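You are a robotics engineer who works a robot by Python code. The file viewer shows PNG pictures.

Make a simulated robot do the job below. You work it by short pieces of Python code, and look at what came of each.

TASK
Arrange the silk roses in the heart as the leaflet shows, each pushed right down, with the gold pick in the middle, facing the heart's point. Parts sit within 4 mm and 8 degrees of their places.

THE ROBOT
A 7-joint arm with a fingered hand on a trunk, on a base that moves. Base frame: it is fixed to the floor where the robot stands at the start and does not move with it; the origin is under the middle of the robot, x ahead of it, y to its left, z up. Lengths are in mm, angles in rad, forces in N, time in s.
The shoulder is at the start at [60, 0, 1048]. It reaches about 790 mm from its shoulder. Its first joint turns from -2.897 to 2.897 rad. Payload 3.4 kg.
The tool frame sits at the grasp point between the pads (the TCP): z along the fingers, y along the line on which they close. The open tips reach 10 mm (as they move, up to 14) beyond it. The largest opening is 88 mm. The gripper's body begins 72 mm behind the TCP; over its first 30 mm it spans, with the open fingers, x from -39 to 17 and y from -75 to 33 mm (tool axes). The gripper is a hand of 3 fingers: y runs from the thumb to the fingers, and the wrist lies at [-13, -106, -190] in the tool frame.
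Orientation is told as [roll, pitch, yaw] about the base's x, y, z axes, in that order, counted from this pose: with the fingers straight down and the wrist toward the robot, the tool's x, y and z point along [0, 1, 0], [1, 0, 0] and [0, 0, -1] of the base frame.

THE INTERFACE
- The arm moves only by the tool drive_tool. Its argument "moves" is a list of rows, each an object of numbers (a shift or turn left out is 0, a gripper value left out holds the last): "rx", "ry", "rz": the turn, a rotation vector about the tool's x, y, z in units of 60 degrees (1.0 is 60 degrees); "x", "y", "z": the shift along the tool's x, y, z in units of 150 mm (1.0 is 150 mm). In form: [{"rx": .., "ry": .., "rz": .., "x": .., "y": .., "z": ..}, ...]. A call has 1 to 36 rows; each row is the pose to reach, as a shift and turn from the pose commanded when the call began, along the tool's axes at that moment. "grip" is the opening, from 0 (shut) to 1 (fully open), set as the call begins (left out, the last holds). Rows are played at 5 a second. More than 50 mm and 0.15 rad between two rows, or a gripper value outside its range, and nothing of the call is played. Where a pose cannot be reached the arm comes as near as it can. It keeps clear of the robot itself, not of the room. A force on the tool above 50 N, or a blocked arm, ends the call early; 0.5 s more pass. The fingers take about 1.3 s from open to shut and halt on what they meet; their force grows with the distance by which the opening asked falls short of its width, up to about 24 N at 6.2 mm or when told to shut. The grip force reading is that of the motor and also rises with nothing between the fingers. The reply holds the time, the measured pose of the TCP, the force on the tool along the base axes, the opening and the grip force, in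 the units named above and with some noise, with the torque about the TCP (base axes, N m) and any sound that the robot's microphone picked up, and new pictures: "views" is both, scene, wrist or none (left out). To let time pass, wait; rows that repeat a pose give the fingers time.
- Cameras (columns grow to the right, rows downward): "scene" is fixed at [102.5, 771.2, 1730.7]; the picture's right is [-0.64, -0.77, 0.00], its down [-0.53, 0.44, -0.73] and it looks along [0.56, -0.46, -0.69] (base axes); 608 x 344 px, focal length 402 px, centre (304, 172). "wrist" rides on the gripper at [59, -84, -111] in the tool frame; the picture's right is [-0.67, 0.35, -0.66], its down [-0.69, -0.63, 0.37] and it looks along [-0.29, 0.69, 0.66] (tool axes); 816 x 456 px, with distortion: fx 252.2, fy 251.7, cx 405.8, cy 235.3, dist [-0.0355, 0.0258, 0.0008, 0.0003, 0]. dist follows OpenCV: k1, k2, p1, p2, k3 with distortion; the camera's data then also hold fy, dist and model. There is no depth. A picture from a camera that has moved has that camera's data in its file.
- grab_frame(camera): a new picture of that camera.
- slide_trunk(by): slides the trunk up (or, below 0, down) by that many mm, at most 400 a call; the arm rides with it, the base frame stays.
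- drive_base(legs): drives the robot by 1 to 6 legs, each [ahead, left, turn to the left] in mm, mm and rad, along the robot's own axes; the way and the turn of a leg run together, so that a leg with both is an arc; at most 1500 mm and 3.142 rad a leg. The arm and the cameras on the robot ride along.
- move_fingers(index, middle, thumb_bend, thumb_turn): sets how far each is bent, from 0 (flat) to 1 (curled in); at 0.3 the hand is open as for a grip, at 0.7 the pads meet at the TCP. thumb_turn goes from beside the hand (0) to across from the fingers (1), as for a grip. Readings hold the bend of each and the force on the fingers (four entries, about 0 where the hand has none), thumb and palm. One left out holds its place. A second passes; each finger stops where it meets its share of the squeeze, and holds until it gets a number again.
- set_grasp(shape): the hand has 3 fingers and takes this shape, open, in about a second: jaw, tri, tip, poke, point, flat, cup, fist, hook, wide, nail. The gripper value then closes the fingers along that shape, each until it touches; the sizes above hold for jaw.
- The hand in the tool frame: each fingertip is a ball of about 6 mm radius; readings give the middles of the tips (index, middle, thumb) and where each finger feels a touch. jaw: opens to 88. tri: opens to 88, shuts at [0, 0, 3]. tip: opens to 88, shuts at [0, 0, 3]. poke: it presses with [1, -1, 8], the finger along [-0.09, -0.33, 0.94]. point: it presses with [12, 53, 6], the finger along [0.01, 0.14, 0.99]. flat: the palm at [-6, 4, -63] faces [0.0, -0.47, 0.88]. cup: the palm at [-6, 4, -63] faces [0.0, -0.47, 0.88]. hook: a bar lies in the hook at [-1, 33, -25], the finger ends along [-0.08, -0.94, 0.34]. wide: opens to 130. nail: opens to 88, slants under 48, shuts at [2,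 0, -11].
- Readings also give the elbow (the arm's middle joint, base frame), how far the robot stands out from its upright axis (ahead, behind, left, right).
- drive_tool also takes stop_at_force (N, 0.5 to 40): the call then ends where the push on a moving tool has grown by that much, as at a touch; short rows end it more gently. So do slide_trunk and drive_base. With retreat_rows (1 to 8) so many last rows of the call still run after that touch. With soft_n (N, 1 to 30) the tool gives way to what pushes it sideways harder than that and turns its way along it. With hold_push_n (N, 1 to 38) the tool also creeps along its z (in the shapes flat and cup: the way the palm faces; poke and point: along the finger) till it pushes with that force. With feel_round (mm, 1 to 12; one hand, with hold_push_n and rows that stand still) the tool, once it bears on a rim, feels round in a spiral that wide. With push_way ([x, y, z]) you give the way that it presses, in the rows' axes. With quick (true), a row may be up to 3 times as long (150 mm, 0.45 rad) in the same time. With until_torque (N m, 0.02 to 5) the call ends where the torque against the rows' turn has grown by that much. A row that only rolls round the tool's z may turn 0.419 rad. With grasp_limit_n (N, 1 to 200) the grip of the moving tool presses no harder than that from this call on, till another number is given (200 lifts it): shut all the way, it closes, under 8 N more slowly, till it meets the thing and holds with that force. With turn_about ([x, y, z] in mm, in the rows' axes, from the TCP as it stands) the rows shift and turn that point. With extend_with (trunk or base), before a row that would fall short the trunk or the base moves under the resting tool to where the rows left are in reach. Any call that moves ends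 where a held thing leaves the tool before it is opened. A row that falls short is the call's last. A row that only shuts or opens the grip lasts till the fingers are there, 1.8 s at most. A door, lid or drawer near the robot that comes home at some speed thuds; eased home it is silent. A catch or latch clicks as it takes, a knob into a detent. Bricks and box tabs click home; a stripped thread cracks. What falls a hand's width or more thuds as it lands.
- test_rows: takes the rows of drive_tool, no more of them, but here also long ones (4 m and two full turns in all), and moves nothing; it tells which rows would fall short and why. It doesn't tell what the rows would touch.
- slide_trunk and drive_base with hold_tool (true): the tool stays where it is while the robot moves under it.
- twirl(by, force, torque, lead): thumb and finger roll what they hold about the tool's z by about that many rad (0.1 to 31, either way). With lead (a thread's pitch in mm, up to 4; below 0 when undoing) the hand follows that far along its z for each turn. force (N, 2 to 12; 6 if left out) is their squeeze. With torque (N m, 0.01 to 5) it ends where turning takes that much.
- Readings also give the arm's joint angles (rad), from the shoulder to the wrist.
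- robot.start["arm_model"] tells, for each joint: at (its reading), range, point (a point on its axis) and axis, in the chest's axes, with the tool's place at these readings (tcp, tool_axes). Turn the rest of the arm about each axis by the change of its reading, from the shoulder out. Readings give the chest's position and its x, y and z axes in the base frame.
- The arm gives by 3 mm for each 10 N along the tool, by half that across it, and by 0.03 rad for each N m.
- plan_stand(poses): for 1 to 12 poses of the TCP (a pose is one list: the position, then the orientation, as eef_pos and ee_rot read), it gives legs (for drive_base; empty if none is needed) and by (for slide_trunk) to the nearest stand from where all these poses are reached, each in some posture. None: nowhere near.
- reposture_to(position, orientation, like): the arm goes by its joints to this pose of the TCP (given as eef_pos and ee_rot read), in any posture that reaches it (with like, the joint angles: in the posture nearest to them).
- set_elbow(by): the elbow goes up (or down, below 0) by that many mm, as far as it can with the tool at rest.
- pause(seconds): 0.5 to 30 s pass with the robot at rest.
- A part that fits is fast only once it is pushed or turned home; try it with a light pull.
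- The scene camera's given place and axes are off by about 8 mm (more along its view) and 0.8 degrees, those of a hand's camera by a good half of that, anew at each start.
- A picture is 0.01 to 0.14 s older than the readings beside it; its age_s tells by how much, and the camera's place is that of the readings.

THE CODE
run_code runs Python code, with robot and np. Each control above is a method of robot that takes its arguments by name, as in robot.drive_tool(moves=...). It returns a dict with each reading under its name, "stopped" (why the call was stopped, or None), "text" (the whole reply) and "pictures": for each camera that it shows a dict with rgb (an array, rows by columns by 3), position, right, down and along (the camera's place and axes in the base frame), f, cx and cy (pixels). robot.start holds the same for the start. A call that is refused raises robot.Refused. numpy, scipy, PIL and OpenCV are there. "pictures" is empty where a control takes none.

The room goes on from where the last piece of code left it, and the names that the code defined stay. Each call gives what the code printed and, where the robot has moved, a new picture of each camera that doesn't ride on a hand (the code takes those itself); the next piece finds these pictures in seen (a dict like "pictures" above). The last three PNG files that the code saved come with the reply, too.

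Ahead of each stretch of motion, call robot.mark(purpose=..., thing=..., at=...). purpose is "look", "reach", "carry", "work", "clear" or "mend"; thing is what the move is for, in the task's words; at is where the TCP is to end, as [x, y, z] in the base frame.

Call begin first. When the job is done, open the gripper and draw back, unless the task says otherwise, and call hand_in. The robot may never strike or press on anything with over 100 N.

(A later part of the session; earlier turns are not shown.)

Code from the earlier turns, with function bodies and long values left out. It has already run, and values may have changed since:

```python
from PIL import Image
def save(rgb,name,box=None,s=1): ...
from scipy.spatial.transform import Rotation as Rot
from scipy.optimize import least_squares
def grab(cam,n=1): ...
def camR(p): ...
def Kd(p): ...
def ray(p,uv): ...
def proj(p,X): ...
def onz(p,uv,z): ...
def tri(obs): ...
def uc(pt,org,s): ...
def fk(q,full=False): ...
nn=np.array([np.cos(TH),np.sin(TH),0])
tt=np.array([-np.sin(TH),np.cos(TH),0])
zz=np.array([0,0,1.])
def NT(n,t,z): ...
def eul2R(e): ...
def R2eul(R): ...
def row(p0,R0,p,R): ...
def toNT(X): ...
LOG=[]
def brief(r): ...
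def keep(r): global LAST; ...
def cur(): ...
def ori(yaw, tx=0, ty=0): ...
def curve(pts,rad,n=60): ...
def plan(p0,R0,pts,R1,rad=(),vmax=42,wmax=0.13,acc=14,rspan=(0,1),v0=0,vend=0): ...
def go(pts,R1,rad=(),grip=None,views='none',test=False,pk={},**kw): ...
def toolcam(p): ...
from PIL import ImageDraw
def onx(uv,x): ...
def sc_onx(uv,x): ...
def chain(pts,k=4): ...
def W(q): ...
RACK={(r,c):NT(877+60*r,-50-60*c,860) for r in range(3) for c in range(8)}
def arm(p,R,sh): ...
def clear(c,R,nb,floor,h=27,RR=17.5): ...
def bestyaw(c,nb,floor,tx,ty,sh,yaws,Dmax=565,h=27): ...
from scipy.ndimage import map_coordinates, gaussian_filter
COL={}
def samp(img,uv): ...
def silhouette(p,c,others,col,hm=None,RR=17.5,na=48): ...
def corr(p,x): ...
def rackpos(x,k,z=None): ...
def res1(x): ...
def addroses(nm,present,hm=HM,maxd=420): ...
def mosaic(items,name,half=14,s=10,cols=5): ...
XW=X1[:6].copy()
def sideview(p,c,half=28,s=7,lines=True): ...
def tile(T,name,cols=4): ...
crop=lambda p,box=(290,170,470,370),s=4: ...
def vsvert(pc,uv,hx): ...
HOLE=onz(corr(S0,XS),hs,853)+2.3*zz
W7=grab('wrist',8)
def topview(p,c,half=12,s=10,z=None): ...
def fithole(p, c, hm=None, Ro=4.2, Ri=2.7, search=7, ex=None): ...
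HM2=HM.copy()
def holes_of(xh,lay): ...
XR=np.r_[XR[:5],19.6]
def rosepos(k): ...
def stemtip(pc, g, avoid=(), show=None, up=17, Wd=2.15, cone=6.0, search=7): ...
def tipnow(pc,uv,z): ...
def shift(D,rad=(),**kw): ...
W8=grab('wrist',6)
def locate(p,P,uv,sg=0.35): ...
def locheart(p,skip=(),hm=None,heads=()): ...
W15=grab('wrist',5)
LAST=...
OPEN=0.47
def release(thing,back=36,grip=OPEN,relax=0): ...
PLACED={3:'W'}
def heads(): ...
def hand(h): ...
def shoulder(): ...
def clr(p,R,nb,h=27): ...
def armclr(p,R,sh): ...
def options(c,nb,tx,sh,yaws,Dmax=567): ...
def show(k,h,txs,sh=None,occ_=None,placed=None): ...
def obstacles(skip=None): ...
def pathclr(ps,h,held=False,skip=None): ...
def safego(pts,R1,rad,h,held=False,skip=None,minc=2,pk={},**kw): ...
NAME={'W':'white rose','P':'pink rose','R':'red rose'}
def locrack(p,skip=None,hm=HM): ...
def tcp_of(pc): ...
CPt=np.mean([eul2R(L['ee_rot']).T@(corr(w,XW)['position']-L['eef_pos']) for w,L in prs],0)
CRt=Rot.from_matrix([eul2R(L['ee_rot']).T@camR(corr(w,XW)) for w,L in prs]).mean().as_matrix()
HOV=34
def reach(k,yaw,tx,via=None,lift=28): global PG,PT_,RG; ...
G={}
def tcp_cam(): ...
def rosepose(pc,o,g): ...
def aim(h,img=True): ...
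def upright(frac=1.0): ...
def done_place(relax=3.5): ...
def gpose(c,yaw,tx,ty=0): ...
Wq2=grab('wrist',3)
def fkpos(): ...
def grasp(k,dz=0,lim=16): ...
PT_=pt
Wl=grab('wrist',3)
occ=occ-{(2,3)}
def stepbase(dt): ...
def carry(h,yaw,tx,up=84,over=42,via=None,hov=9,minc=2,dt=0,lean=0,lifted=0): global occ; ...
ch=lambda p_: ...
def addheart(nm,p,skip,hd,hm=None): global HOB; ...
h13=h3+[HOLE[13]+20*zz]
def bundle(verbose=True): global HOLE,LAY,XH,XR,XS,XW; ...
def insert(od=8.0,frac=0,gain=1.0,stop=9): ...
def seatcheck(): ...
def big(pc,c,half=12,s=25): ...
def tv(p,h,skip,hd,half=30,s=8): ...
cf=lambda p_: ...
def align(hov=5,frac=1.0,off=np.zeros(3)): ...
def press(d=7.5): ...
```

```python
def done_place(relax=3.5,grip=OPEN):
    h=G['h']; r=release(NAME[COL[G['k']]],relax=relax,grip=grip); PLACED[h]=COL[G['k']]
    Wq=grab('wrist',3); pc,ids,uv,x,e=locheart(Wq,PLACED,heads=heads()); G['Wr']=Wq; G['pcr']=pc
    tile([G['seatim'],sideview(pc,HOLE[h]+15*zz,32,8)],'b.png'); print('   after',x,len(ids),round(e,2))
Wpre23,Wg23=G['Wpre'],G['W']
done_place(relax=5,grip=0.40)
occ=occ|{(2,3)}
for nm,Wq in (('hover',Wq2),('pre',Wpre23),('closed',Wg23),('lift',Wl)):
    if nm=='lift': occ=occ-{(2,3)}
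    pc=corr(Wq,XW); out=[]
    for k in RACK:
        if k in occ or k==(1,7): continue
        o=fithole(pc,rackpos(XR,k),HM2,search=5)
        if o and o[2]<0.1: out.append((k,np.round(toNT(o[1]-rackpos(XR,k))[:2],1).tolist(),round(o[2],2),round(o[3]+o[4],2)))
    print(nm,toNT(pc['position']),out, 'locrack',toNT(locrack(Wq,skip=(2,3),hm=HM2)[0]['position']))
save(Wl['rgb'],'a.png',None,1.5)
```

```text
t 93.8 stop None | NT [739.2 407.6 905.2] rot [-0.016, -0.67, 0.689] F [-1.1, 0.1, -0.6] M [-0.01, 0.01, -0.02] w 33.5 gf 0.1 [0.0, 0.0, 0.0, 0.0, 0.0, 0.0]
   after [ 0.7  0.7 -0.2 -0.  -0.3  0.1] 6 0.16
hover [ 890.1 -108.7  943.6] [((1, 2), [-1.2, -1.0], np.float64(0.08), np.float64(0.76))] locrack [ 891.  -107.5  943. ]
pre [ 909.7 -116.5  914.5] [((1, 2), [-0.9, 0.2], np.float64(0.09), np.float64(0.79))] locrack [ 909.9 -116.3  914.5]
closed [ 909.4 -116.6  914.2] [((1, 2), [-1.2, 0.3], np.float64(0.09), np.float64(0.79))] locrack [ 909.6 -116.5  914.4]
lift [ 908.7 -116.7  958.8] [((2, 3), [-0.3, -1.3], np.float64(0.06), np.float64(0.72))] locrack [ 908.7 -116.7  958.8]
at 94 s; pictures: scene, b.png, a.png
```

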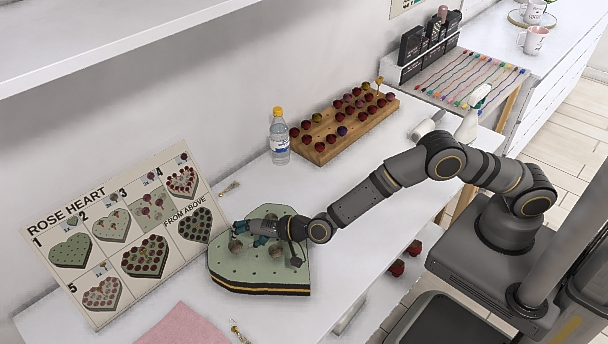

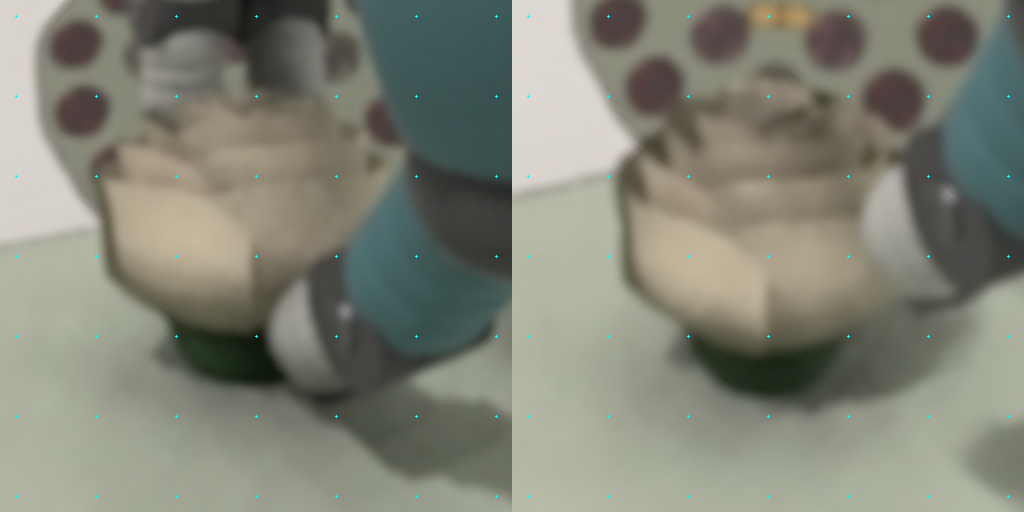

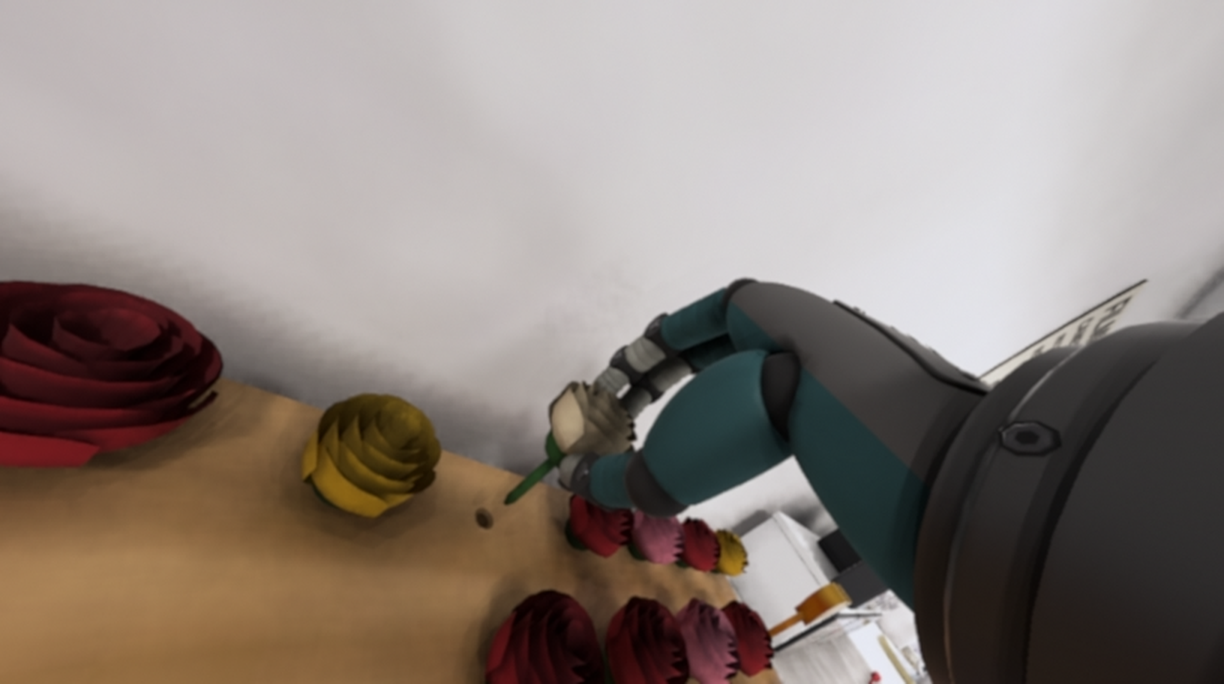

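```python
GC=np.array([-0.5,-1.3,2.9]); RC=19.7; LS=30.9; LT=LS+RC
def gpose(c,yaw,tx,ty=0):
    R=ori(yaw,tx,ty); return c-R@(GC+[0,0,0.3+max(0,tx-18)*0.2]),R
def heads(): return [HOLE[i]+RC*zz for i in PLACED]
def rosepose(pc,o,g):
    pt,Rt=tcp_of(pc); v=g-pc['position']; h=np.cross(v,zz); h/=np.linalg.norm(h)
    P=g+o[1][0]*h+o[1][1]*zz; uv2=proj(pc,[P+14*(zz+h*o[1][2])])[0]; uv1=o[0]
    ft=np.array([L['fingertips'] for L in LOG[G['i0']:]]).mean(0); c0=G['c0']
    yc=0.7*(ft[:2,1].mean()+1.1+ft[2,1])/2+0.3*(-0.8)
    r1=ray(pc,uv1)[0]; nrm=np.cross(r1,ray(pc,uv2)[0]); nrm/=np.linalg.norm(nrm)
    def un(x): c=x[:3]; a=np.array([x[3],x[4],1.]); a/=np.linalg.norm(a); return c,a,c-LT*a
    def f(x):
        c,a,T=un(x); ct=Rt.T@(c-pt)
        return np.r_[np.cross(T-pc['position'],r1)/0.2,(a@nrm)/0.012,(ct[0]-(0.6*c0[0]-0.3))/1.0,(ct[1]-yc)/0.7,(ct[2]-c0[2])/0.6]
    s=least_squares(f,np.r_[g+LT*zz,0,0]); c,a,T=un(s.x)
    print('   centre(tool)',Rt.T@(c-pt),'at grasp',c0,'yc %.1f'%yc,'lean fwd/left',np.degrees([-a@np.cross(Rt[:,0],zz)*1,-a@Rt[:,0]]),'res',s.fun[3:])
    return c,a,T,pt,Rt
def grasp(k,dz=0,lim=16):
    p,R=cur(); pe=0.6*PT_+0.2*p+0.2*fkpos(); d=PG+dz*zz-pe; z=R[:,2]; lat=d-z*(d@z)
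    r=go([p+lat+z*(d@z)*0.35,p+d],R,rad=[8],pk=dict(vmax=14,acc=7)); assert isinstance(r,dict)
    assert r['stopped'] is None and np.linalg.norm(r['contact_force'])<3.5,'touch'
    G['Wpre']=grab('wrist',2); pc0,x0,e0,n0=locrack(G['Wpre'],skip=k,hm=HM2); z0=tcp_cam()[2]
    r=keep(robot.drive_tool(moves=[{}],grip=0,grasp_limit_n=lim,views='none')); print('   tips',r['fingertips']); G['i0']=len(LOG)-1
    assert 23<r['grip_width']<35,'width'
    Wq=grab('wrist',3); pc,x,e,n=locrack(Wq,skip=k,hm=HM2)
    G['k']=k; G['W']=Wq; G['pc']=pc; G['pcpre']=pc0; G['hcam']=pc['position'][2]-XR[3]
    G['c0']=np.mean([CPt+CRt@(camR(q).T@(rosepos(k)-q['position'])) for q in (pc0,pc)],0)
    G['tipc']=camR(pc).T@(rackpos(XR,k)-LS*zz-pc['position'])
    print('   loc',x,round(e,2),n,'c0',G['c0'],'cam z loc/read %.1f %.1f %.1f %.1f'%(pc0['position'][2],pc['position'][2],z0,tcp_cam()[2]))
def tvw(pc,h,half=30,s=8.4):
    c=HOLE[h]+12*nn-4*tt
    I=topview(pc,c,half,s); m=np.percentile(I,80); I=(I/m*165-40)*1.6; im=Image.fromarray(I.clip(0,255).astype(np.uint8)); d=ImageDraw.Draw(im)
    u=((half-4)*s,(half+12)*s)
    d.ellipse([u[0]-4.2*s,u[1]-4.2*s,u[0]+4.2*s,u[1]+4.2*s],outline='cyan'); d.line([u[0]-3,u[1],u[0]+3,u[1]],fill='red'); d.line([u[0],u[1]-3,u[0],u[1]+3],fill='red')
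    return im
def aim(h,img=True):
    Wq=grab('wrist',4); pc,ids,uv,x,e=locheart(Wq,set(PLACED),heads=heads())
    g=pc['position']+camR(pc)@G['tipc']; sh=[]; o=stemtip(pc,g,HOLE,show=sh,search=G.get('search',8))
    c,a,T,pt,Rt=rosepose(pc,o,g); G.update(h=h,T=T,a=a,c=c,pt=pt,Rt=Rt,Wh=Wq,pch=pc,ids=ids,uv=uv)
    G['tipc']=camR(pc).T@(T-pc['position']); G['ac']=camR(pc).T@a
    oh=fithole(pc,HOLE[h],HM2,search=3)
    print('   heart loc',x,ids,round(e,2),'cam z loc/read %.1f %.1f'%(pc['position'][2],tcp_cam()[2]),'\n   fit',np.round(o[1],2).tolist(),'res %.1f'%o[2],'| tip-hole',toNT(T-HOLE[h]),'| hole seen',None if oh is None else toNT(oh[1]-HOLE[h]))
    tile([sideview(pc,HOLE[h]+15*zz,36,7),sh[0].resize((504,504)),tvw(pc,h)],'a.png')
def reach(k,yaw,tx,via=None,lift=28,dt=0):
    global PG,RG,PT_
    PG,RG=gpose(rosepos(k),yaw,tx); ph=PG-HOV*RG[:,2]; p,R=cur()
    robot.mark(purpose='reach',thing=NAME[COL[k]],at=PG.tolist())
    a=p+zz*lift-R[:,2]*10+(ph-p)*[.06,.06,0]; b=ph-RG[:,2]*22+zz*8+(p-ph)*[.05,.05,0]
    pts=[a]+([via] if via is not None else [])+[b,ph]; rad=[(30,90)]+([120] if via is not None else [])+[(90,30)]
    r=safego(pts,RG,rad,27,pk=dict(rspan=(0.04,0.92)),grip=OPEN)
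    Wq=grab('wrist',3); pc,x,e,n=locrack(Wq); pt,Rt=tcp_of(pc)
    print('   loc',x,round(e,2),n,'tcp err cam',toNT(pt-ph),'read',toNT(cur()[0]-ph),'fk',toNT(fkpos()-ph),'rot',1000*Rot.from_matrix(RG.T@Rt).as_rotvec())
    PT_=pt; G['Whov']=Wq
    assert np.linalg.norm(pt-ph)<6 and n>=3
def show(k,h,txs,sh=None,occ_=None,placed=None,minc=2):
    sh=shoulder() if sh is None else sh; occ_=occ if occ_ is None else occ_; placed=PLACED if placed is None else placed
    for tx in txs:
        if k is not None: print('tx',tx,'rack',k,[o for o in options(rosepos(k),[rosepos(j) for j in occ_ if j!=k],tx,sh,range(-70,61,10)) if o[1]>minc])
        if h is not None: print('tx',tx,'hole',h,[o[:4] for o in options(HOLE[h]+RC*zz,[HOLE[j]+RC*zz for j in placed],tx,sh,range(-20,111,10)) if o[1]>minc])
print(toNT(shoulder()))
show((1,5),12,(20,23)); show((0,7),6,(20,23),occ_=occ-{(1,5)},placed={3,10,13,12})
```

```text
[ 265.4  -83.7 1048. ]
tx 20 rack (1, 5) [(-30, 9.1, 561, 0.24, 110), (-20, 4.0, 562, 0.19, 91)]
tx 20 hole 12 [(0, 8.9, 544, 0.89), (10, 5.4, 522, 0.69), (80, 4.7, 531, 0.65), (90, 10.9, 554, 0.86)]
tx 23 rack (1, 5) [(-40, 14.6, 561, 0.38, 130), (-30, 8.5, 554, 0.17, 111), (-20, 3.2, 555, 0.09, 91)]
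tx 23 hole 12 [(0, 10.2, 541, 0.9), (10, 4.9, 518, 0.71), (80, 4.3, 526, 0.66), (90, 10.6, 551, 0.86)]
tx 20 rack (0, 7) [(-50, 14.1, 567, 0.41, 58), (-40, 20.3, 561, 0.23, 41), (-30, 26.4, 562, 0.2, 22)]
tx 20 hole 6 [(0, 19.3, 547, 0.79), (10, 25.0, 529, 0.58), (20, 29.5, 515, 0.39), (30, 23.1, 507, 0.2), (40, 17.0, 506, 0.05), (50, 11.3, 511, 0.19), (60, 6.5, 523, 0.38), (70, 3.3, 540, 0.59), (80, 2.3, 562, 0.81)]
tx 23 rack (0, 7) [(-50, 13.7, 561, 0.36, 61), (-40, 20.0, 555, 0.16, 42), (-30, 26.4, 555, 0.1, 21), (-20, 32.1, 563, 0.29, 1)]
tx 23 hole 6 [(0, 18.4, 543, 0.79), (10, 24.6, 523, 0.59), (20, 29.3, 508, 0.41), (30, 22.9, 500, 0.24), (40, 16.5, 499, 0.13), (50, 10.6, 504, 0.22), (60, 5.4, 517, 0.4)]
at 94 s; pictures: none, as the robot has not moved
```

```python
reach((1,5),-34,22,via=NT(790,0,965),lift=40)
grasp((1,5))
carry(12,3,22,via=NT(790,0,975))
```

```text
rows 23 clear ((19.6, 23.0), 126, 544)
t 99.4 stop None | NT [ 930.6 -338.5  889.7] rot [0.002, -0.38, -0.462] F [0.6, 0.5, -0.3] M [0.0, 0.0, 0.01] w 39.3 gf 0.0 [0.0, 0.0, 0.0, 0.0, 0.1, 0.1]
   q [0.33, 1.13, 0.03, 0.88, 2.01, -0.26, -1.91]
   loc [-1.4 -0.3  0.6 -0.   0.6  2.9] 0.95 11 tcp err cam [ 2.6  1.7 -4.4] read [ 1.5  1.1 -3. ] fk [ 2.7 -0.  -3.6] rot [ 2.3  6.2 -6.1]
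t 100.8 stop None | NT [ 938.5 -348.   861.7] rot [-0.001, -0.378, -0.46] F [0.0, 1.0, -0.1] M [0.01, -0.01, 0.02] w 39.3 gf 0.0 [0.0, 0.0, 0.1, 0.1, 0.1, 0.1]
t 101.9 stop None | NT [ 938.8 -348.   861.9] rot [-0.001, -0.38, -0.46] F [0.5, 0.2, 0.1] M [-0.05, -0.04, 0.0] w 29.1 gf 16.0 [8.0, 2.6, 0.0, 0.0, 10.6, 0.0]
   tips [[5.4, 20.4, 4.0], [-8.6, 20.7, 2.9], [-0.4, -21.1, 3.1]]
   loc [-0.1  0.1 -2.   0.2 -0.2 -0.7] 0.91 5 c0 [-1.9 -0.3  5.3] cam z loc/read 933.6 933.7 933.5 933.4
rows 25 clear ((11.6, 0.0), 117, 557)
t 108.2 stop None | NT [712.1 399.  921.7] rot [0.004, -0.383, 0.174] F [-0.2, 0.1, -0.1] M [-0.02, 0.0, 0.01] w 26.8 gf 15.9 [10.3, 4.3, 0.0, 0.1, 15.4, 0.0]
   q [-0.95, 1.03, 0.16, 0.95, 1.81, -0.92, -1.44]
   centre(tool) [-2.2  0.1  5.3] at grasp [-1.9 -0.3  5.3] yc 0.3 lean fwd/left [-8.6  1.9] res [-0.5 -0.8 -0.2 -0.1]
   heart loc [ 0.4 -0.2  0.4  0.1  0.1 -1.2] [1, 4, 9, 11, 12, 15, 16, 17] 0.23 cam z loc/read 992.8 993.2 
   fit [2.16, -6.18, -0.03] res 9.3 | tip-hole [-2.   3.3 11. ] | hole seen [-0.3 -0.2  0. ]
at 108 s; pictures: scene, a.png
```

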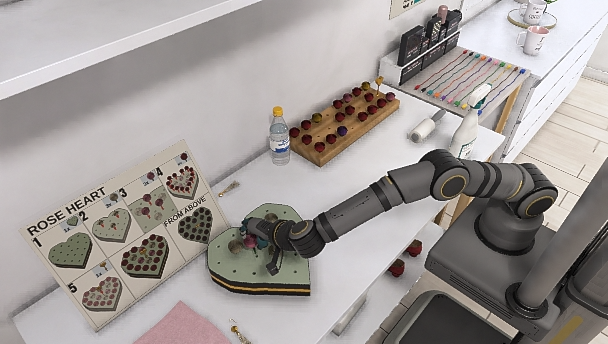

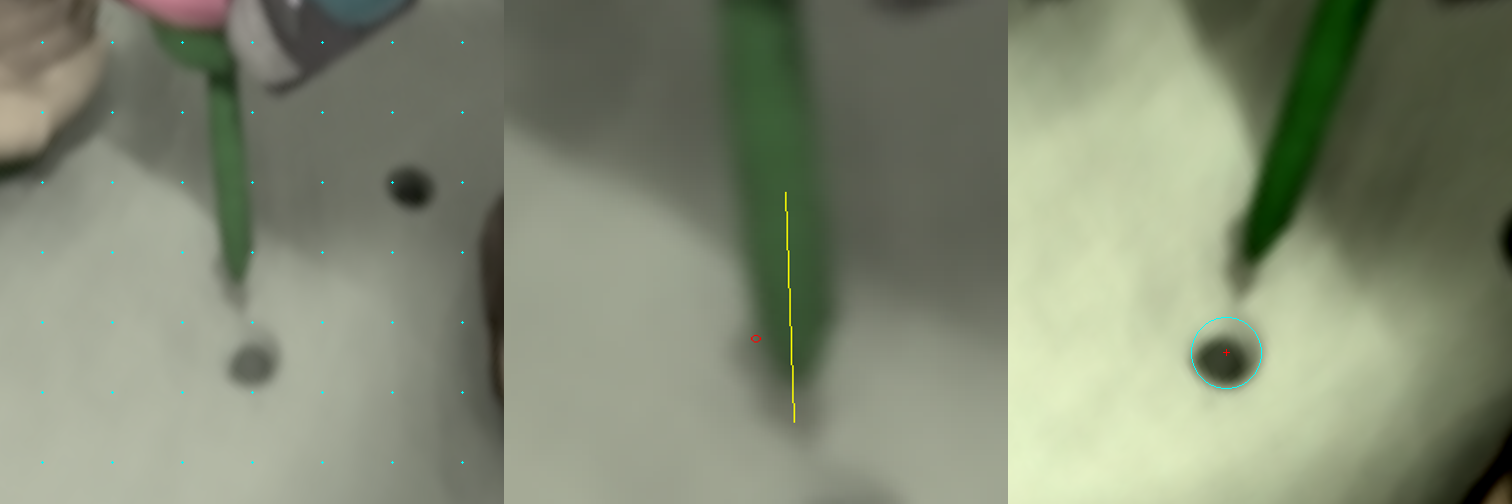

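```python
def stemtip(pc,g,avoid=(),show=None,up=20,Wd=2.15,cone=6.0,search=8):
    v=g-pc['position']; h=np.cross(v,zz); h/=np.linalg.norm(h)
    a=np.arange(-14,14.01,0.4); b=np.arange(-12,28.01,0.4); A,B=np.meshgrid(a,b)
    X=g+A[...,None]*h+B[...,None]*zz; uv=proj(pc,X).reshape(*A.shape,2); I=samp(pc['rgb'],uv)
    gr=(I[...,1]-I[...,0])/(I[...,1]+I[...,0]+10); Y=I[...,1]-1.05*I[...,0]
    sx=np.linalg.norm(uv[30,36]-uv[30,35])/0.4; sy=np.linalg.norm(uv[31,35]-uv[30,35])/0.4
    def alpha(x):
        s=(B-x[1]); d=A-x[0]-x[2]*s; w=Wd*np.clip(s/cone+0.15,0,1)*(s>0)
        return gaussian_filter(np.clip((w-abs(d))/0.4+0.5,0,1)*np.clip(s/0.4+0.5,0,1),(1.15/sy/0.4,1.15/sx/0.4))
    best=None; gs=gaussian_filter(np.clip(gr-0.07,0,0.1),1.5)
    for x0 in np.arange(-search,search+.1,1):
        for y0 in np.arange(-search,search+.1,1):
            inn=(abs(A-x0)<1.5)&(B>y0+2)&(B<y0+10); out=((abs(abs(A-x0)-4.2)<0.8)&(B>y0+2)&(B<y0+10)); bel=(abs(A-x0)<1.5)&(B<y0)&(B>y0-4)
            sc_=gs[inn].mean()-gs[out].mean()-gs[bel].mean()
            if best is None or sc_>best[0]: best=(sc_,x0,y0)
    x0,y0=best[1:]
    m=(abs(A-x0)<5)&(B>y0-5)&(B<y0+up); y=Y[m]
    def f(x):
        al=alpha(x)[m]; Aa,Bb=A[m]-x0,B[m]-y0
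        M=np.c_[1-al,al,al*Bb/10]; w=np.ones(len(y))
        for _ in range(3):
            co=np.linalg.lstsq(M*w[:,None],y*w,rcond=None)[0]; r=M@co-y; w=1/np.sqrt(1+(r/4)**2)
        return r/3
    s=least_squares(f,[x0+.01,y0+.01,0.001],loss='soft_l1',x_scale=[1,1,0.05],jac=lambda x:np.stack([(f(x+e)-f(x-e))/(2*e.sum()) for e in np.diag([.1,.1,.005])],1))
    x=s.x.copy(); x[1]+=TIPB; P=g+x[0]*h+x[1]*zz
    if show is not None:
        im=Image.fromarray((255*(I[::-1]/255).clip(0,1)**0.8).astype(np.uint8)).resize((len(a)*5,len(b)*5),Image.BICUBIC); d=ImageDraw.Draw(im)
        T=lambda p,q:((p-a[0])/0.4*5+2.5,(b[-1]-q)/0.4*5+2.5)
        d.line([T(x[0],x[1]),T(x[0]+x[2]*up,x[1]+up)],fill='yellow'); u=T(0,0); d.ellipse([u[0]-3,u[1]-3,u[0]+3,u[1]+3],outline='red'); show.append(im)
    return proj(pc,[P])[0],x,np.sqrt(np.mean(s.fun**2))*3
TIPB=0; sh=[]
for Wq,uv0,z in ((W7,(349.3,316.0),882),(W8,(349.3,315.9),862),(W15,(347.5,317.6),862)):
    pcq=corr(Wq,XW); o=stemtip(pcq,onz(pcq,[uv0],z)[0],show=sh); print(np.round(o[1],3).tolist(),o[2])
pcq=G['pch']; g=pcq['position']+camR(pcq)@camR(G['pc']).T@(rackpos(XR,G['k'])-LS*zz-G['pc']['position']); o=stemtip(pcq,g,show=sh); print(np.round(o[1],3).tolist(),o[2],toNT(g-HOLE[12]))
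tile(sh,'a.png')
```

```text
[-0.122, 0.36, -0.029] 0.8740297834500712
[-0.141, 0.743, -0.024] 0.7121687654118265
[-0.127, 0.89, -0.041] 0.8132377809600958
[2.537, -3.641, -0.081] 1.0932300727505913 [ 5.5  2.2 10.1]
at 108 s; pictures: a.png
```

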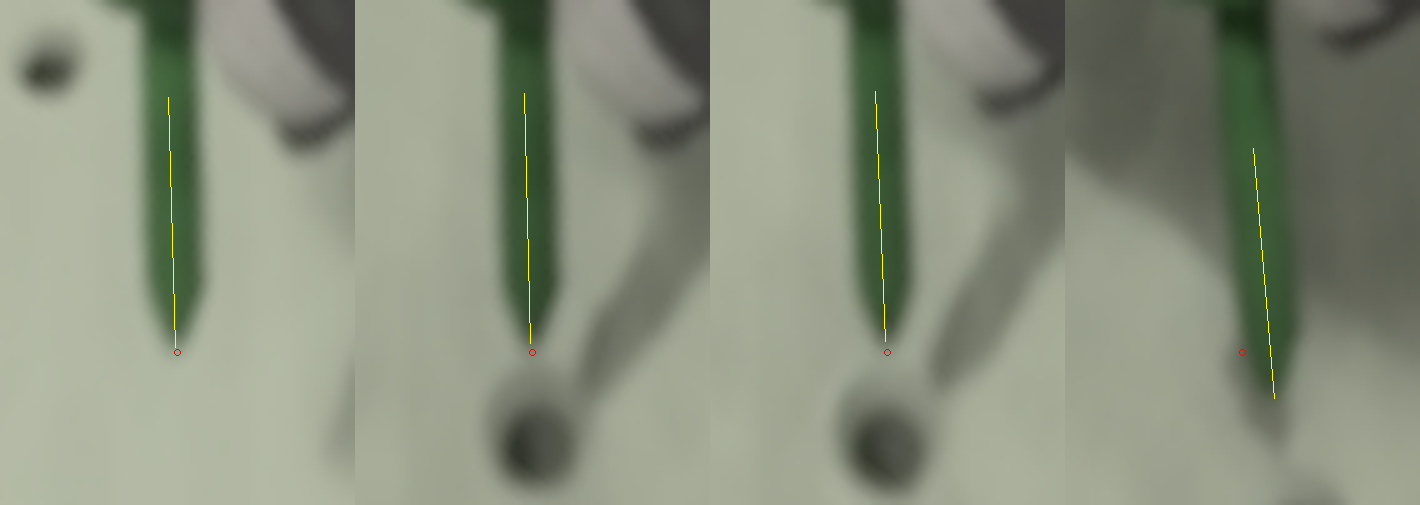

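```python
TIPB=-0.6
G['tipc']=camR(G['pc']).T@(rackpos(XR,G['k'])-LS*zz-G['pc']['position'])
aim(12)
def far(): v=(HOLE[G['h']]-G['pch']['position'])*[1,1,0]; return v/np.linalg.norm(v)
align(hov=5,frac=1.0,off=0.4*far()); aim(12)
```

```text
centre(tool) [-0.6  0.4  5.4] at grasp [-1.9 -0.3  5.3] yc 0.3 lean fwd/left [-7.1 -1.4] res [0.6 0.9 0.2 0.1]
   heart loc [ 0.4 -0.2  0.4  0.1  0.1 -1.2] [1, 4, 9, 11, 12, 15, 16, 17] 0.23 cam z loc/read 992.8 993.2 
   fit [2.49, -4.28, -0.08] res 1.0 | tip-hole [-0.2  2.1 10.8] | hole seen [-0.3 -0.2  0. ]
t 109.5 stop None | NT [704.8 394.2 915.6] rot [0.023, -0.515, 0.165] F [-0.2, 0.6, -0.1] M [0.04, -0.02, -0.02] w 26.5 gf 15.4 [10.3, 4.3, 0.0, 0.0, 15.1, 0.1]
   centre(tool) [0.1 0.6 5.5] at grasp [-1.9 -0.3  5.3] yc 0.4 lean fwd/left [-0.7 -2.6] res [1.  1.6 0.4 0.2]
   heart loc [-0.2 -0.2  1.6  1.2 -0.6 -0.2] [1, 4, 12, 15, 16, 17, 18] 0.19 cam z loc/read 972.7 971.6 
   fit [0.52, -0.23, -0.04] res 0.9 | tip-hole [-0.4 -1.8  5.5] | hole seen [ 0.1 -0.2  0. ]
at 109 s; pictures: scene, a.png
```

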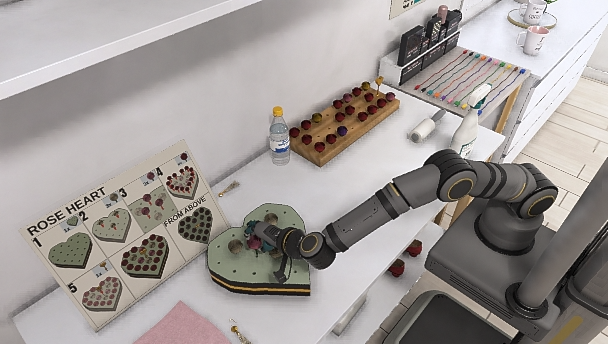

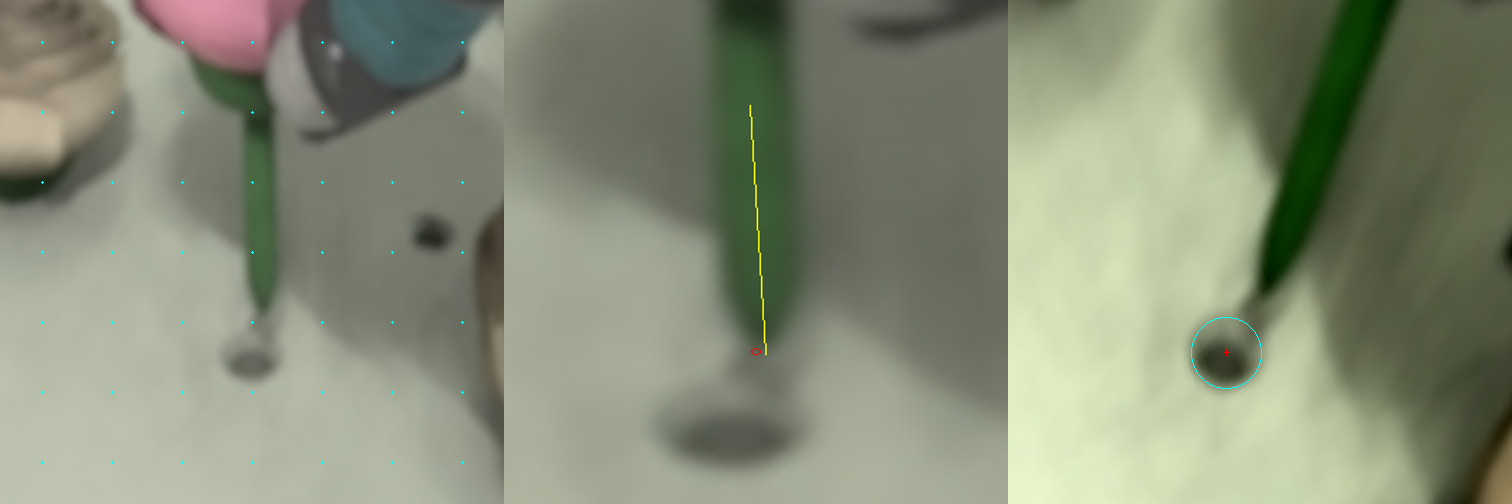

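```python
def insert(frac=0,gain=1.0,stop=3.5,bias=0.4,od=7.5):
    h=G['h']; p,R=cur(); Q=upright(frac) if frac else np.eye(3); T0=G['T']; off=(HOLE[h]+bias*far()-T0)*[gain,gain,0]
    hv=T0[2]-HOLE[h,2]; G['camseat']=HOLE[h,2]-LS+(Q@(G['pch']['position']-T0))[2]
    robot.mark(purpose='work',thing=NAME.get(COL[G['k']],'gold pick'),at=(p+off-(hv+LS)*zz).tolist())
    rows=[]; lat=np.linalg.norm(off)+40*np.linalg.norm(Rot.from_matrix(Q).as_rotvec())
    n0=max(1,int(np.ceil(hv/4)),int(np.ceil(lat/2.5)))
    zs=list(np.linspace(hv,0.5,n0+1)[1:])+[-2.5,-6,-10,-14.8,-19.6,-LS+6.5]
    for i,z in enumerate(zs):
        s=min(1,(i+1)/n0); Qi=Rot.from_rotvec(Rot.from_matrix(Q).as_rotvec()*s).as_matrix()
        tip=T0+off*s; tip[2]=HOLE[h,2]+z
        rows.append(row(p,R,p+tip+Qi@(G['pt']-T0)-G['pt'],Qi@R))
    t=robot.test_rows(moves=rows)['text']; assert t.startswith('every row'),t
    r=keep(robot.drive_tool(moves=rows,views='none',stop_at_force=stop))
    dz=seatcheck(); pc=G['pcs']; e=pc['position']+camR(pc)@G['tipc']-HOLE[h]; print('   rigid tip-hole',toNT(e))
    assert r['stopped'] is None and dz<10,'caught'
    dz=press(dz+od); F=LAST['contact_force'][2]
    assert F>5.5 and dz<1,'not home'
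def press(d=7.5):
    p,R=cur(); n=max(2,int(np.ceil(d/4.5))); r=keep(robot.drive_tool(moves=[row(p,R,p-zz*d*s,R) for s in np.arange(1,n+1)/n],views='none',stop_at_force=15)); print('   touch',r.get('touch')); return seatcheck()
insert(frac=0.6)
```

```text
t 111.1 stop stopped in row 6: the force on the tool changed by as much as was asked; the commanded pose now lies on the row's line, as far along as the tool got | NT [705.7 396.3 905.7] rot [0.042, -0.515, 0.157] F [0.6, 0.3, -0.2] M [0.0, -0.08, 0.02] w 26.5 gf 16.0 [11.3, 5.3, 0.0, 0.0, 15.7, 0.0]
   seat: camera vs expected 26.7 (reading 26.4) [-0.4 -0.8  1.9 -0.5  0.2 -1.1] 5
   rigid tip-hole [ 0.2  0.6 -5.1]
Traceback (most recent call last):
  File "code70", line 21, in <module>
    insert(frac=0.6)
    ~~~~~~^^^^^^^^^^
  File "code70", line 16, in insert
    assert r['stopped'] is None and dz<10,'caught'
           ^^^^^^^^^^^^^^^^^^^^^^^^^^^^^^
AssertionError: caught
at 111 s; pictures: scene, b.png
```

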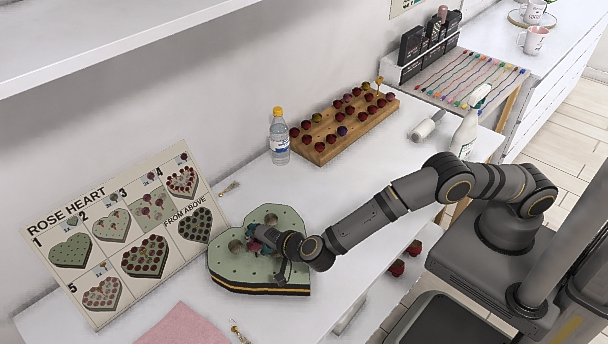

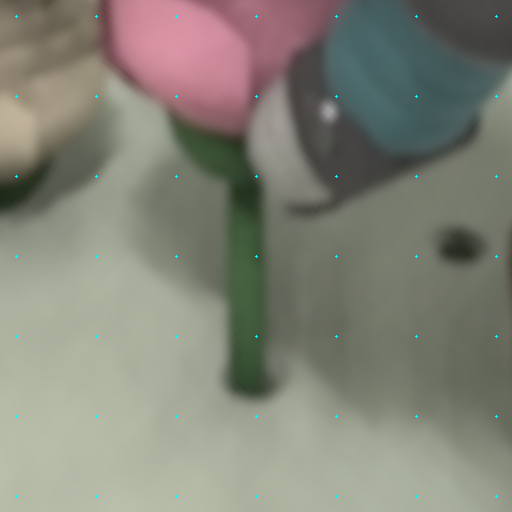

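```python
def pushon(lat=np.zeros(3),stop=7):
    h=G['h']; p,R=cur(); pc=G['pcs']; dz=pc['position'][2]-G['camseat']; D=dz-6.5
    ds=[1.5,4,7]+list(np.linspace(7,D,int(np.ceil((D-7)/4.8))+1)[1:])
    r=keep(robot.drive_tool(moves=[row(p,R,p+lat-zz*d,R) for d in ds],views='none',stop_at_force=stop))
    dz=seatcheck(); pc=G['pcs']; print('   rigid tip-hole',toNT(pc['position']+camR(pc)@G['tipc']-HOLE[h]))
    assert r['stopped'] is None and dz<10,'caught'
    dz=press(dz+7.5); assert LAST['contact_force'][2]>5.5 and dz<1,'not home'
right=np.cross(far(),zz)
pushon(0.5*right+0.3*far())
```

```text
t 112.7 stop None | NT [706.2 396.4 886.5] rot [0.041, -0.517, 0.158] F [2.0, 0.3, 0.6] M [0.03, -0.15, -0.01] w 26.5 gf 15.8 [11.6, 6.2, 0.1, 0.0, 14.9, 0.0]
   seat: camera vs expected 7.0 (reading 6.9) [ 0.6  0.7  1.  -0.3  0.4 -1.9] 5
   rigid tip-hole [  1.   -0.3 -24.2]
t 113.8 stop None | NT [705.7 394.9 877.6] rot [0.047, -0.521, 0.152] F [1.2, 0.6, 11.1] M [0.05, -0.17, -0.02] w 27.1 gf 15.9 [15.1, 7.4, 0.1, 0.0, 13.9, 0.1]
   touch [[4.0, 18.3, 4.2], [-9.0, 17.5, 3.6], [-0.3, -16.0, 1.9]]
   seat: camera vs expected -2.5 (reading -2.3) [ 0.3 -1.   2.4  0.2 -0.1 -0.5] 4
at 114 s; pictures: scene, b.png
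```

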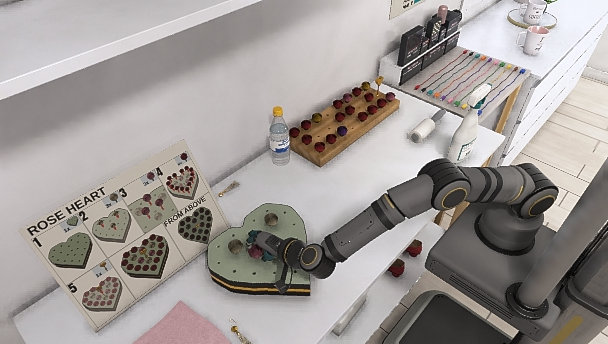

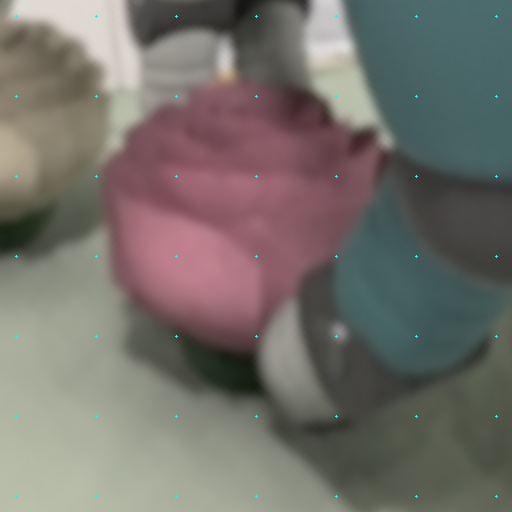

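```python
done_place(relax=5,grip=0.43)
def plan(p0,R0,pts,R1,rad=(),vmax=42,wmax=0.13,acc=14,rspan=(0,1),slow0=None,slow1=None):
    P=curve([p0]+list(pts),rad); s=np.r_[0,np.cumsum(np.linalg.norm(np.diff(P,axis=0),axis=1))]
    k=np.r_[True,np.diff(s)>1e-9]; P=P[k]; s=s[k]; L=s[-1]
    ss=np.linspace(0,L,600); P=np.stack([np.interp(ss,s,P[:,j]) for j in range(3)],1)
    a,b=rspan
    if a>1 or b>1 or b<0: a=a/L; b=(b/L if b>1 else 1+b/L if b<=0 else b)
    u=np.clip((ss/L-a)/(b-a),0,1); u=0.5*u+0.5*(3*u*u-2*u**3)
    rv=Rot.from_matrix(R0.T@R1).as_rotvec(); ang=np.linalg.norm(rv); ds=ss[1]
    v=np.minimum(vmax,wmax/np.maximum(np.gradient(u,ds)*ang,1e-9))
    kap=np.linalg.norm(np.gradient(np.gradient(P,ds,axis=0),ds,axis=0),axis=1)
    v=np.minimum(v,np.sqrt(1.5*acc/np.maximum(kap,1e-6)).clip(8,None))
    if slow0: v=np.where(ss<slow0[0],np.minimum(v,slow0[1]),v)
    if slow1: v=np.where(ss>L-slow1[0],np.minimum(v,slow1[1]),v)
    v[0]=v[-1]=0.5
    for i in range(1,len(v)): v[i]=min(v[i],np.sqrt(v[i-1]**2+2*acc*ds))
    for i in range(len(v)-2,-1,-1): v[i]=min(v[i],np.sqrt(v[i+1]**2+2*acc*ds))
    T=np.r_[0,np.cumsum(2*ds/(v[1:]+v[:-1]))]; N=int(np.ceil(T[-1]))
    sq=np.interp(np.arange(1,N+1)/N*T[-1],T,ss)
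    return [(np.array([np.interp(x,ss,P[:,j]) for j in range(3)]),R0@Rot.from_rotvec(rv*np.interp(x,ss,u)).as_matrix()) for x in sq]
def carry(h,yaw,tx,up=90,over=46,via=None,hov=14,minc=2,dt=0):
    global occ
    k=G['k']; p,R=cur(); Rt=ori(yaw,tx); occ=occ-{k}
    tip_t=CPt+CRt@G['tipc']; pt=HOLE[h]+hov*zz-Rt@tip_t
    robot.mark(purpose='carry',thing=NAME[COL[k]],at=(pt-(hov+LS)*zz).tolist())
    pts=[p+zz*up]+([via] if via is not None else []); rad=[(up-46,70)]+([120] if via is not None else [])
    if dt:
        safego(pts+[pt+zz*over-dt*tt],Rt,rad,22,held=True,minc=minc,pk=dict(rspan=(52,-5),slow0=(44,11)))
        stepbase(dt); safego([pt],Rt,[],22,held=True,minc=minc,pk=dict(vmax=20,acc=8))
    else:
        safego(pts+[pt+zz*over,pt],Rt,rad+[(70,over*0.7)],22,held=True,minc=minc,pk=dict(rspan=(52,-20),slow0=(44,11)))
    aim(h)
def align(hov=3.5,frac=1.0,bias=0.9):
    Q=upright(frac); p,R=cur(); T0=G['T']; tgt=HOLE[G['h']]+bias*far()+hov*zz; rv=Rot.from_matrix(Q).as_rotvec()
    n=max(2,int(np.ceil(np.linalg.norm(rv)/0.05)),int(np.ceil(np.linalg.norm((tgt-T0)[:2])/4))); zm=min(T0[2],tgt[2]+6); rows=[]
    for i in range(1,n+1):
        s=i/n; Qi=Rot.from_rotvec(rv*s).as_matrix(); tip=T0+(np.r_[tgt[:2],zm]-T0)*s
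        rows.append(row(p,R,p+tip+Qi@(G['pt']-T0)-G['pt'],Qi@R))
    for s in (0.55,1): tip=np.r_[tgt[:2],zm+(tgt[2]-zm)*s]; rows.append(row(p,R,p+tip+Q@(G['pt']-T0)-G['pt'],Q@R))
    t=robot.test_rows(moves=rows)['text']; assert t.startswith('every row'),t
    pf=HOLE[G['h']]-LS*zz+Q@(G['pt']-T0); print('   clearance at seat',round(clr(pf,Q@G['Rt'],heads(),22),1),'open',round(clr(pf,Q@G['Rt'],heads(),25.5),1),'D',round(arm(pf,Q@G['Rt'],shoulder())[0]))
    keep(robot.drive_tool(moves=rows,views='none')); aim(G['h'])
reach((0,7),-48,23,via=NT(760,20,965),lift=40)
save(G['Whov']['rgb'],'a.png',None,1.5)
```

```text
t 115.5 stop None | NT [687.  393.5 908.1] rot [0.043, -0.512, 0.158] F [0.2, -0.4, 0.5] M [-0.02, -0.02, 0.02] w 38.2 gf 0.1 [0.0, 0.0, 0.1, 0.0, 0.0, 0.0]
   after [-0.  -0.9  0.2  0.6 -0.2 -0.8] 6 0.1
rows 25 clear ((12.0, 1.3), 66, 544)
t 121.7 stop None | NT [ 868.1 -456.3  890.7] rot [0.006, -0.402, -0.718] F [0.2, 0.2, 0.8] M [-0.02, 0.01, 0.03] w 40.4 gf 0.0 [0.1, 0.0, 0.0, 0.1, 0.1, 0.0]
   q [0.44, 1.11, -0.09, 0.93, 1.95, -0.29, -1.7]
   loc [-0.3  0.9 -1.8 -1.1  1.6  0.6] 1.28 7 tcp err cam [-2.5  2.6 -1.8] read [-2.7  0.4 -2. ] fk [-1.7  1.  -0.8] rot [-0.1  2.8  6.8]
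at 122 s; pictures: scene, b.png, a.png
```

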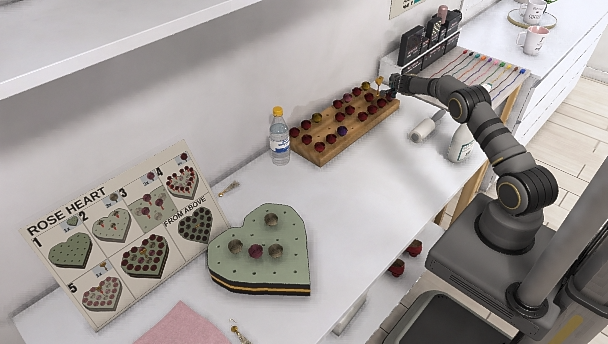

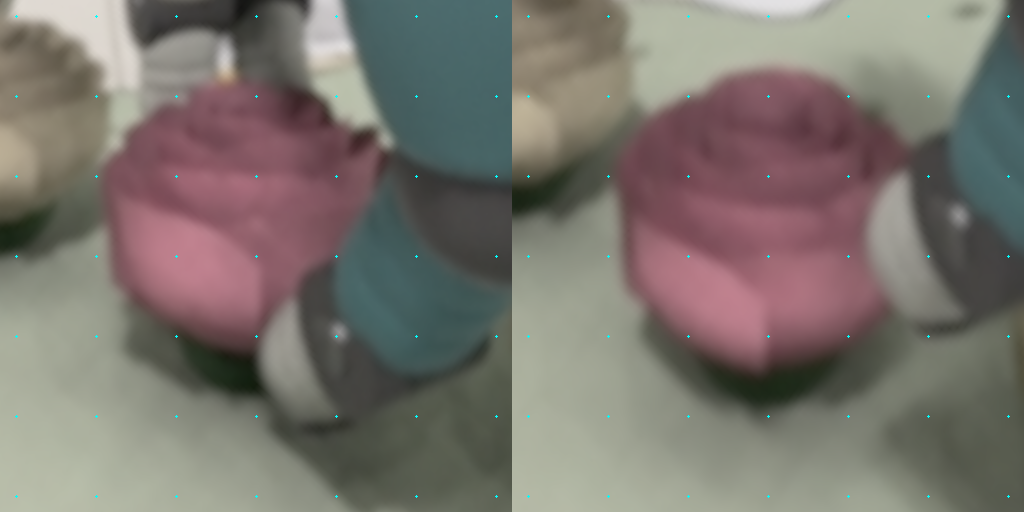

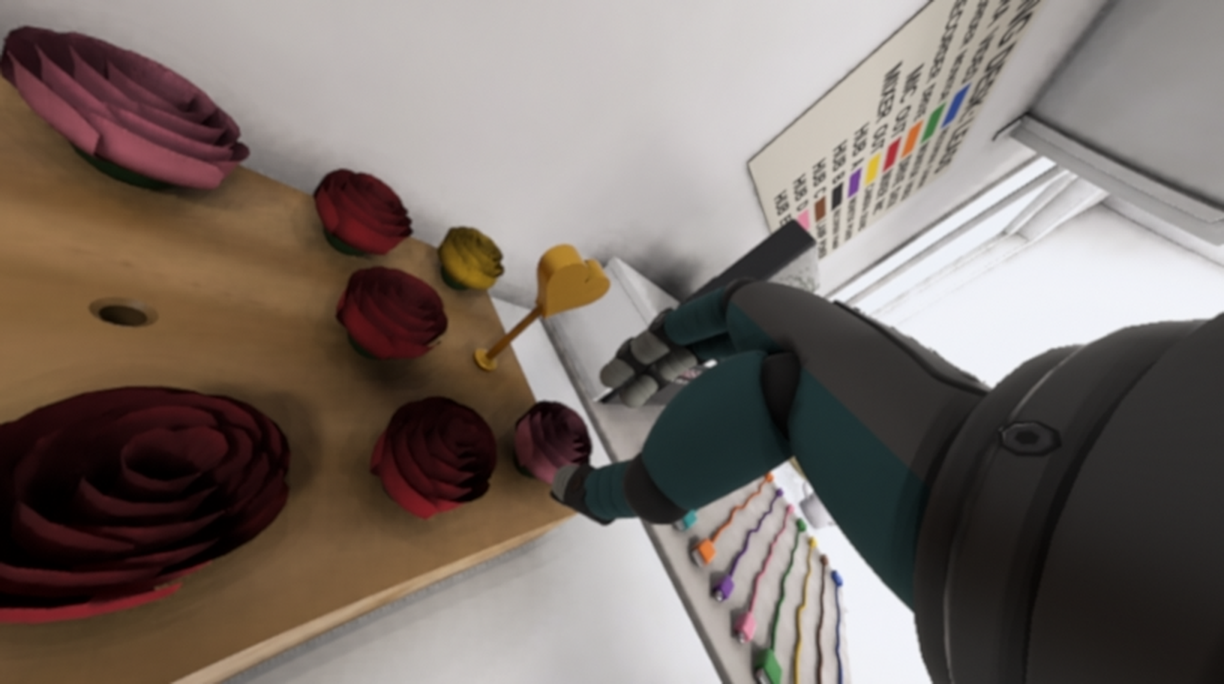

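```python
WP=[G['Whov']]
grasp((0,7)); WP.append(G['W'])
carry(6,14,23,via=NT(740,-20,985))
```

```text
t 123.2 stop None | NT [ 879.5 -469.5  860.9] rot [0.006, -0.402, -0.718] F [0.0, 0.8, 0.3] M [0.01, -0.01, -0.02] w 40.4 gf 0.0 [0.1, 0.0, 0.0, 0.1, 0.0, 0.0]
t 124.2 stop None | NT [ 879.7 -469.6  861.3] rot [0.006, -0.402, -0.718] F [0.6, -0.5, 1.1] M [0.0, -0.03, 0.02] w 28.7 gf 12.0 [6.0, 1.8, 0.1, 0.0, 7.6, 0.0]
   tips [[5.3, 19.6, 4.0], [-9.3, 19.2, 3.1], [0.7, -23.5, 2.9]]
   loc [-0.9 -1.3 -0.6  0.3 -0.2  0.6] 0.45 4 c0 [-0.8 -1.7  4.7] cam z loc/read 931.0 931.6 930.2 930.6
rows 29 clear ((14.5, 1.0), 55, 559)
t 130.8 stop None | NT [769.1 359.9 925.4] rot [-0.001, -0.402, 0.365] F [0.1, 1.1, 0.1] M [-0.04, 0.02, 0.0] w 27.1 gf 15.6 [9.3, 4.8, 0.0, 0.1, 14.4, 0.1]
   q [-0.74, 0.94, 0.2, 1.14, 1.62, -0.62, -1.45]
   centre(tool) [-0.3 -1.2  4.8] at grasp [-0.8 -1.7  4.7] yc -1.3 lean fwd/left [-5.8 -0.9] res [0.3 0.5 0.1 0.1]
   heart loc [ 1.   0.3  1.3 -0.1 -0.1 -1. ] [5, 6, 11, 15, 16] 0.18 cam z loc/read 993.5 994.3 
   fit [2.11, -2.91, -0.06] res 0.9 | tip-hole [-4.4  1.  13.8] | hole seen [-0.  0.  0.]
at 131 s; pictures: scene, a.png
```

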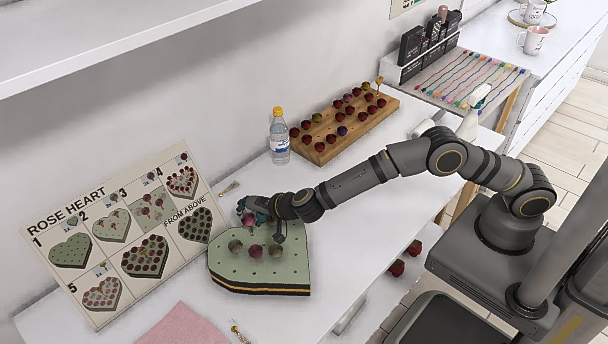

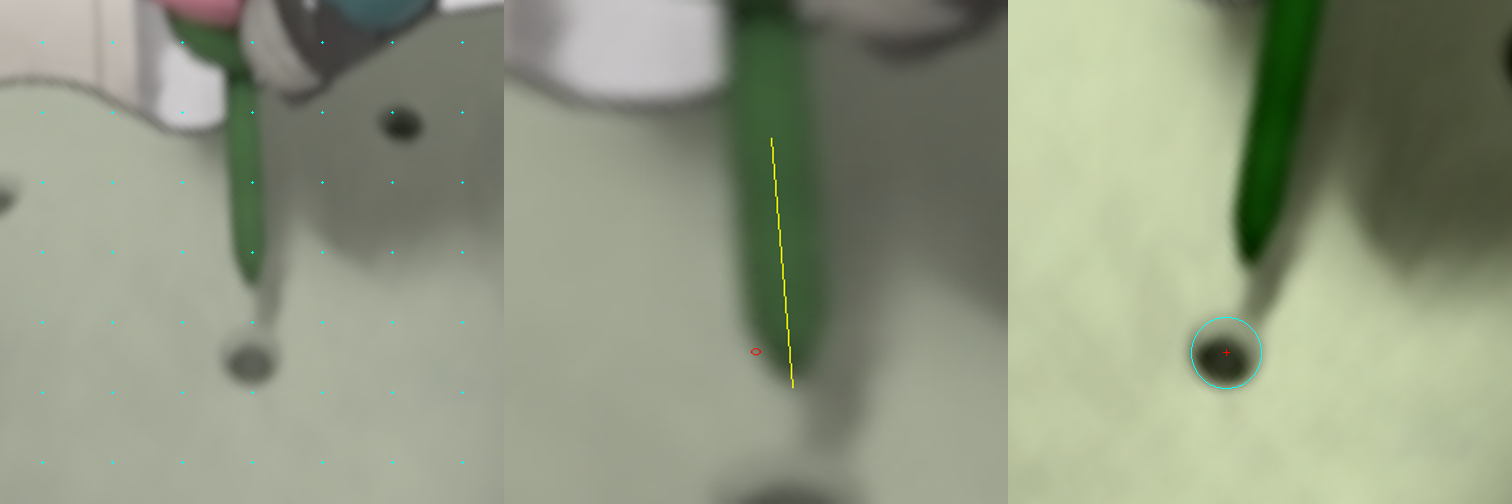

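```python
align()
```

```text
clearance at seat 27.4 open 26.6 D 506
t 132.9 stop None | NT [769.8 355.  915. ] rot [0.02, -0.503, 0.363] F [0.5, -0.8, -0.3] M [0.0, 0.01, -0.03] w 27.1 gf 16.1 [9.3, 4.8, 0.1, 0.1, 14.1, 0.0]
   centre(tool) [-0.1 -1.1  4.8] at grasp [-0.8 -1.7  4.7] yc -1.3 lean fwd/left [-0.7 -1.4] res [0.5 0.7 0.2 0.1]
   heart loc [-0.3 -0.3  0.5  0.2 -0.4 -0.6] [5, 11, 15] 0.17 cam z loc/read 972.4 972.4 
   fit [0.39, -0.28, -0.02] res 0.8 | tip-hole [ 1.1 -2.   3.8] | hole seen [0. 0. 0.]
at 133 s; pictures: scene, a.png
```

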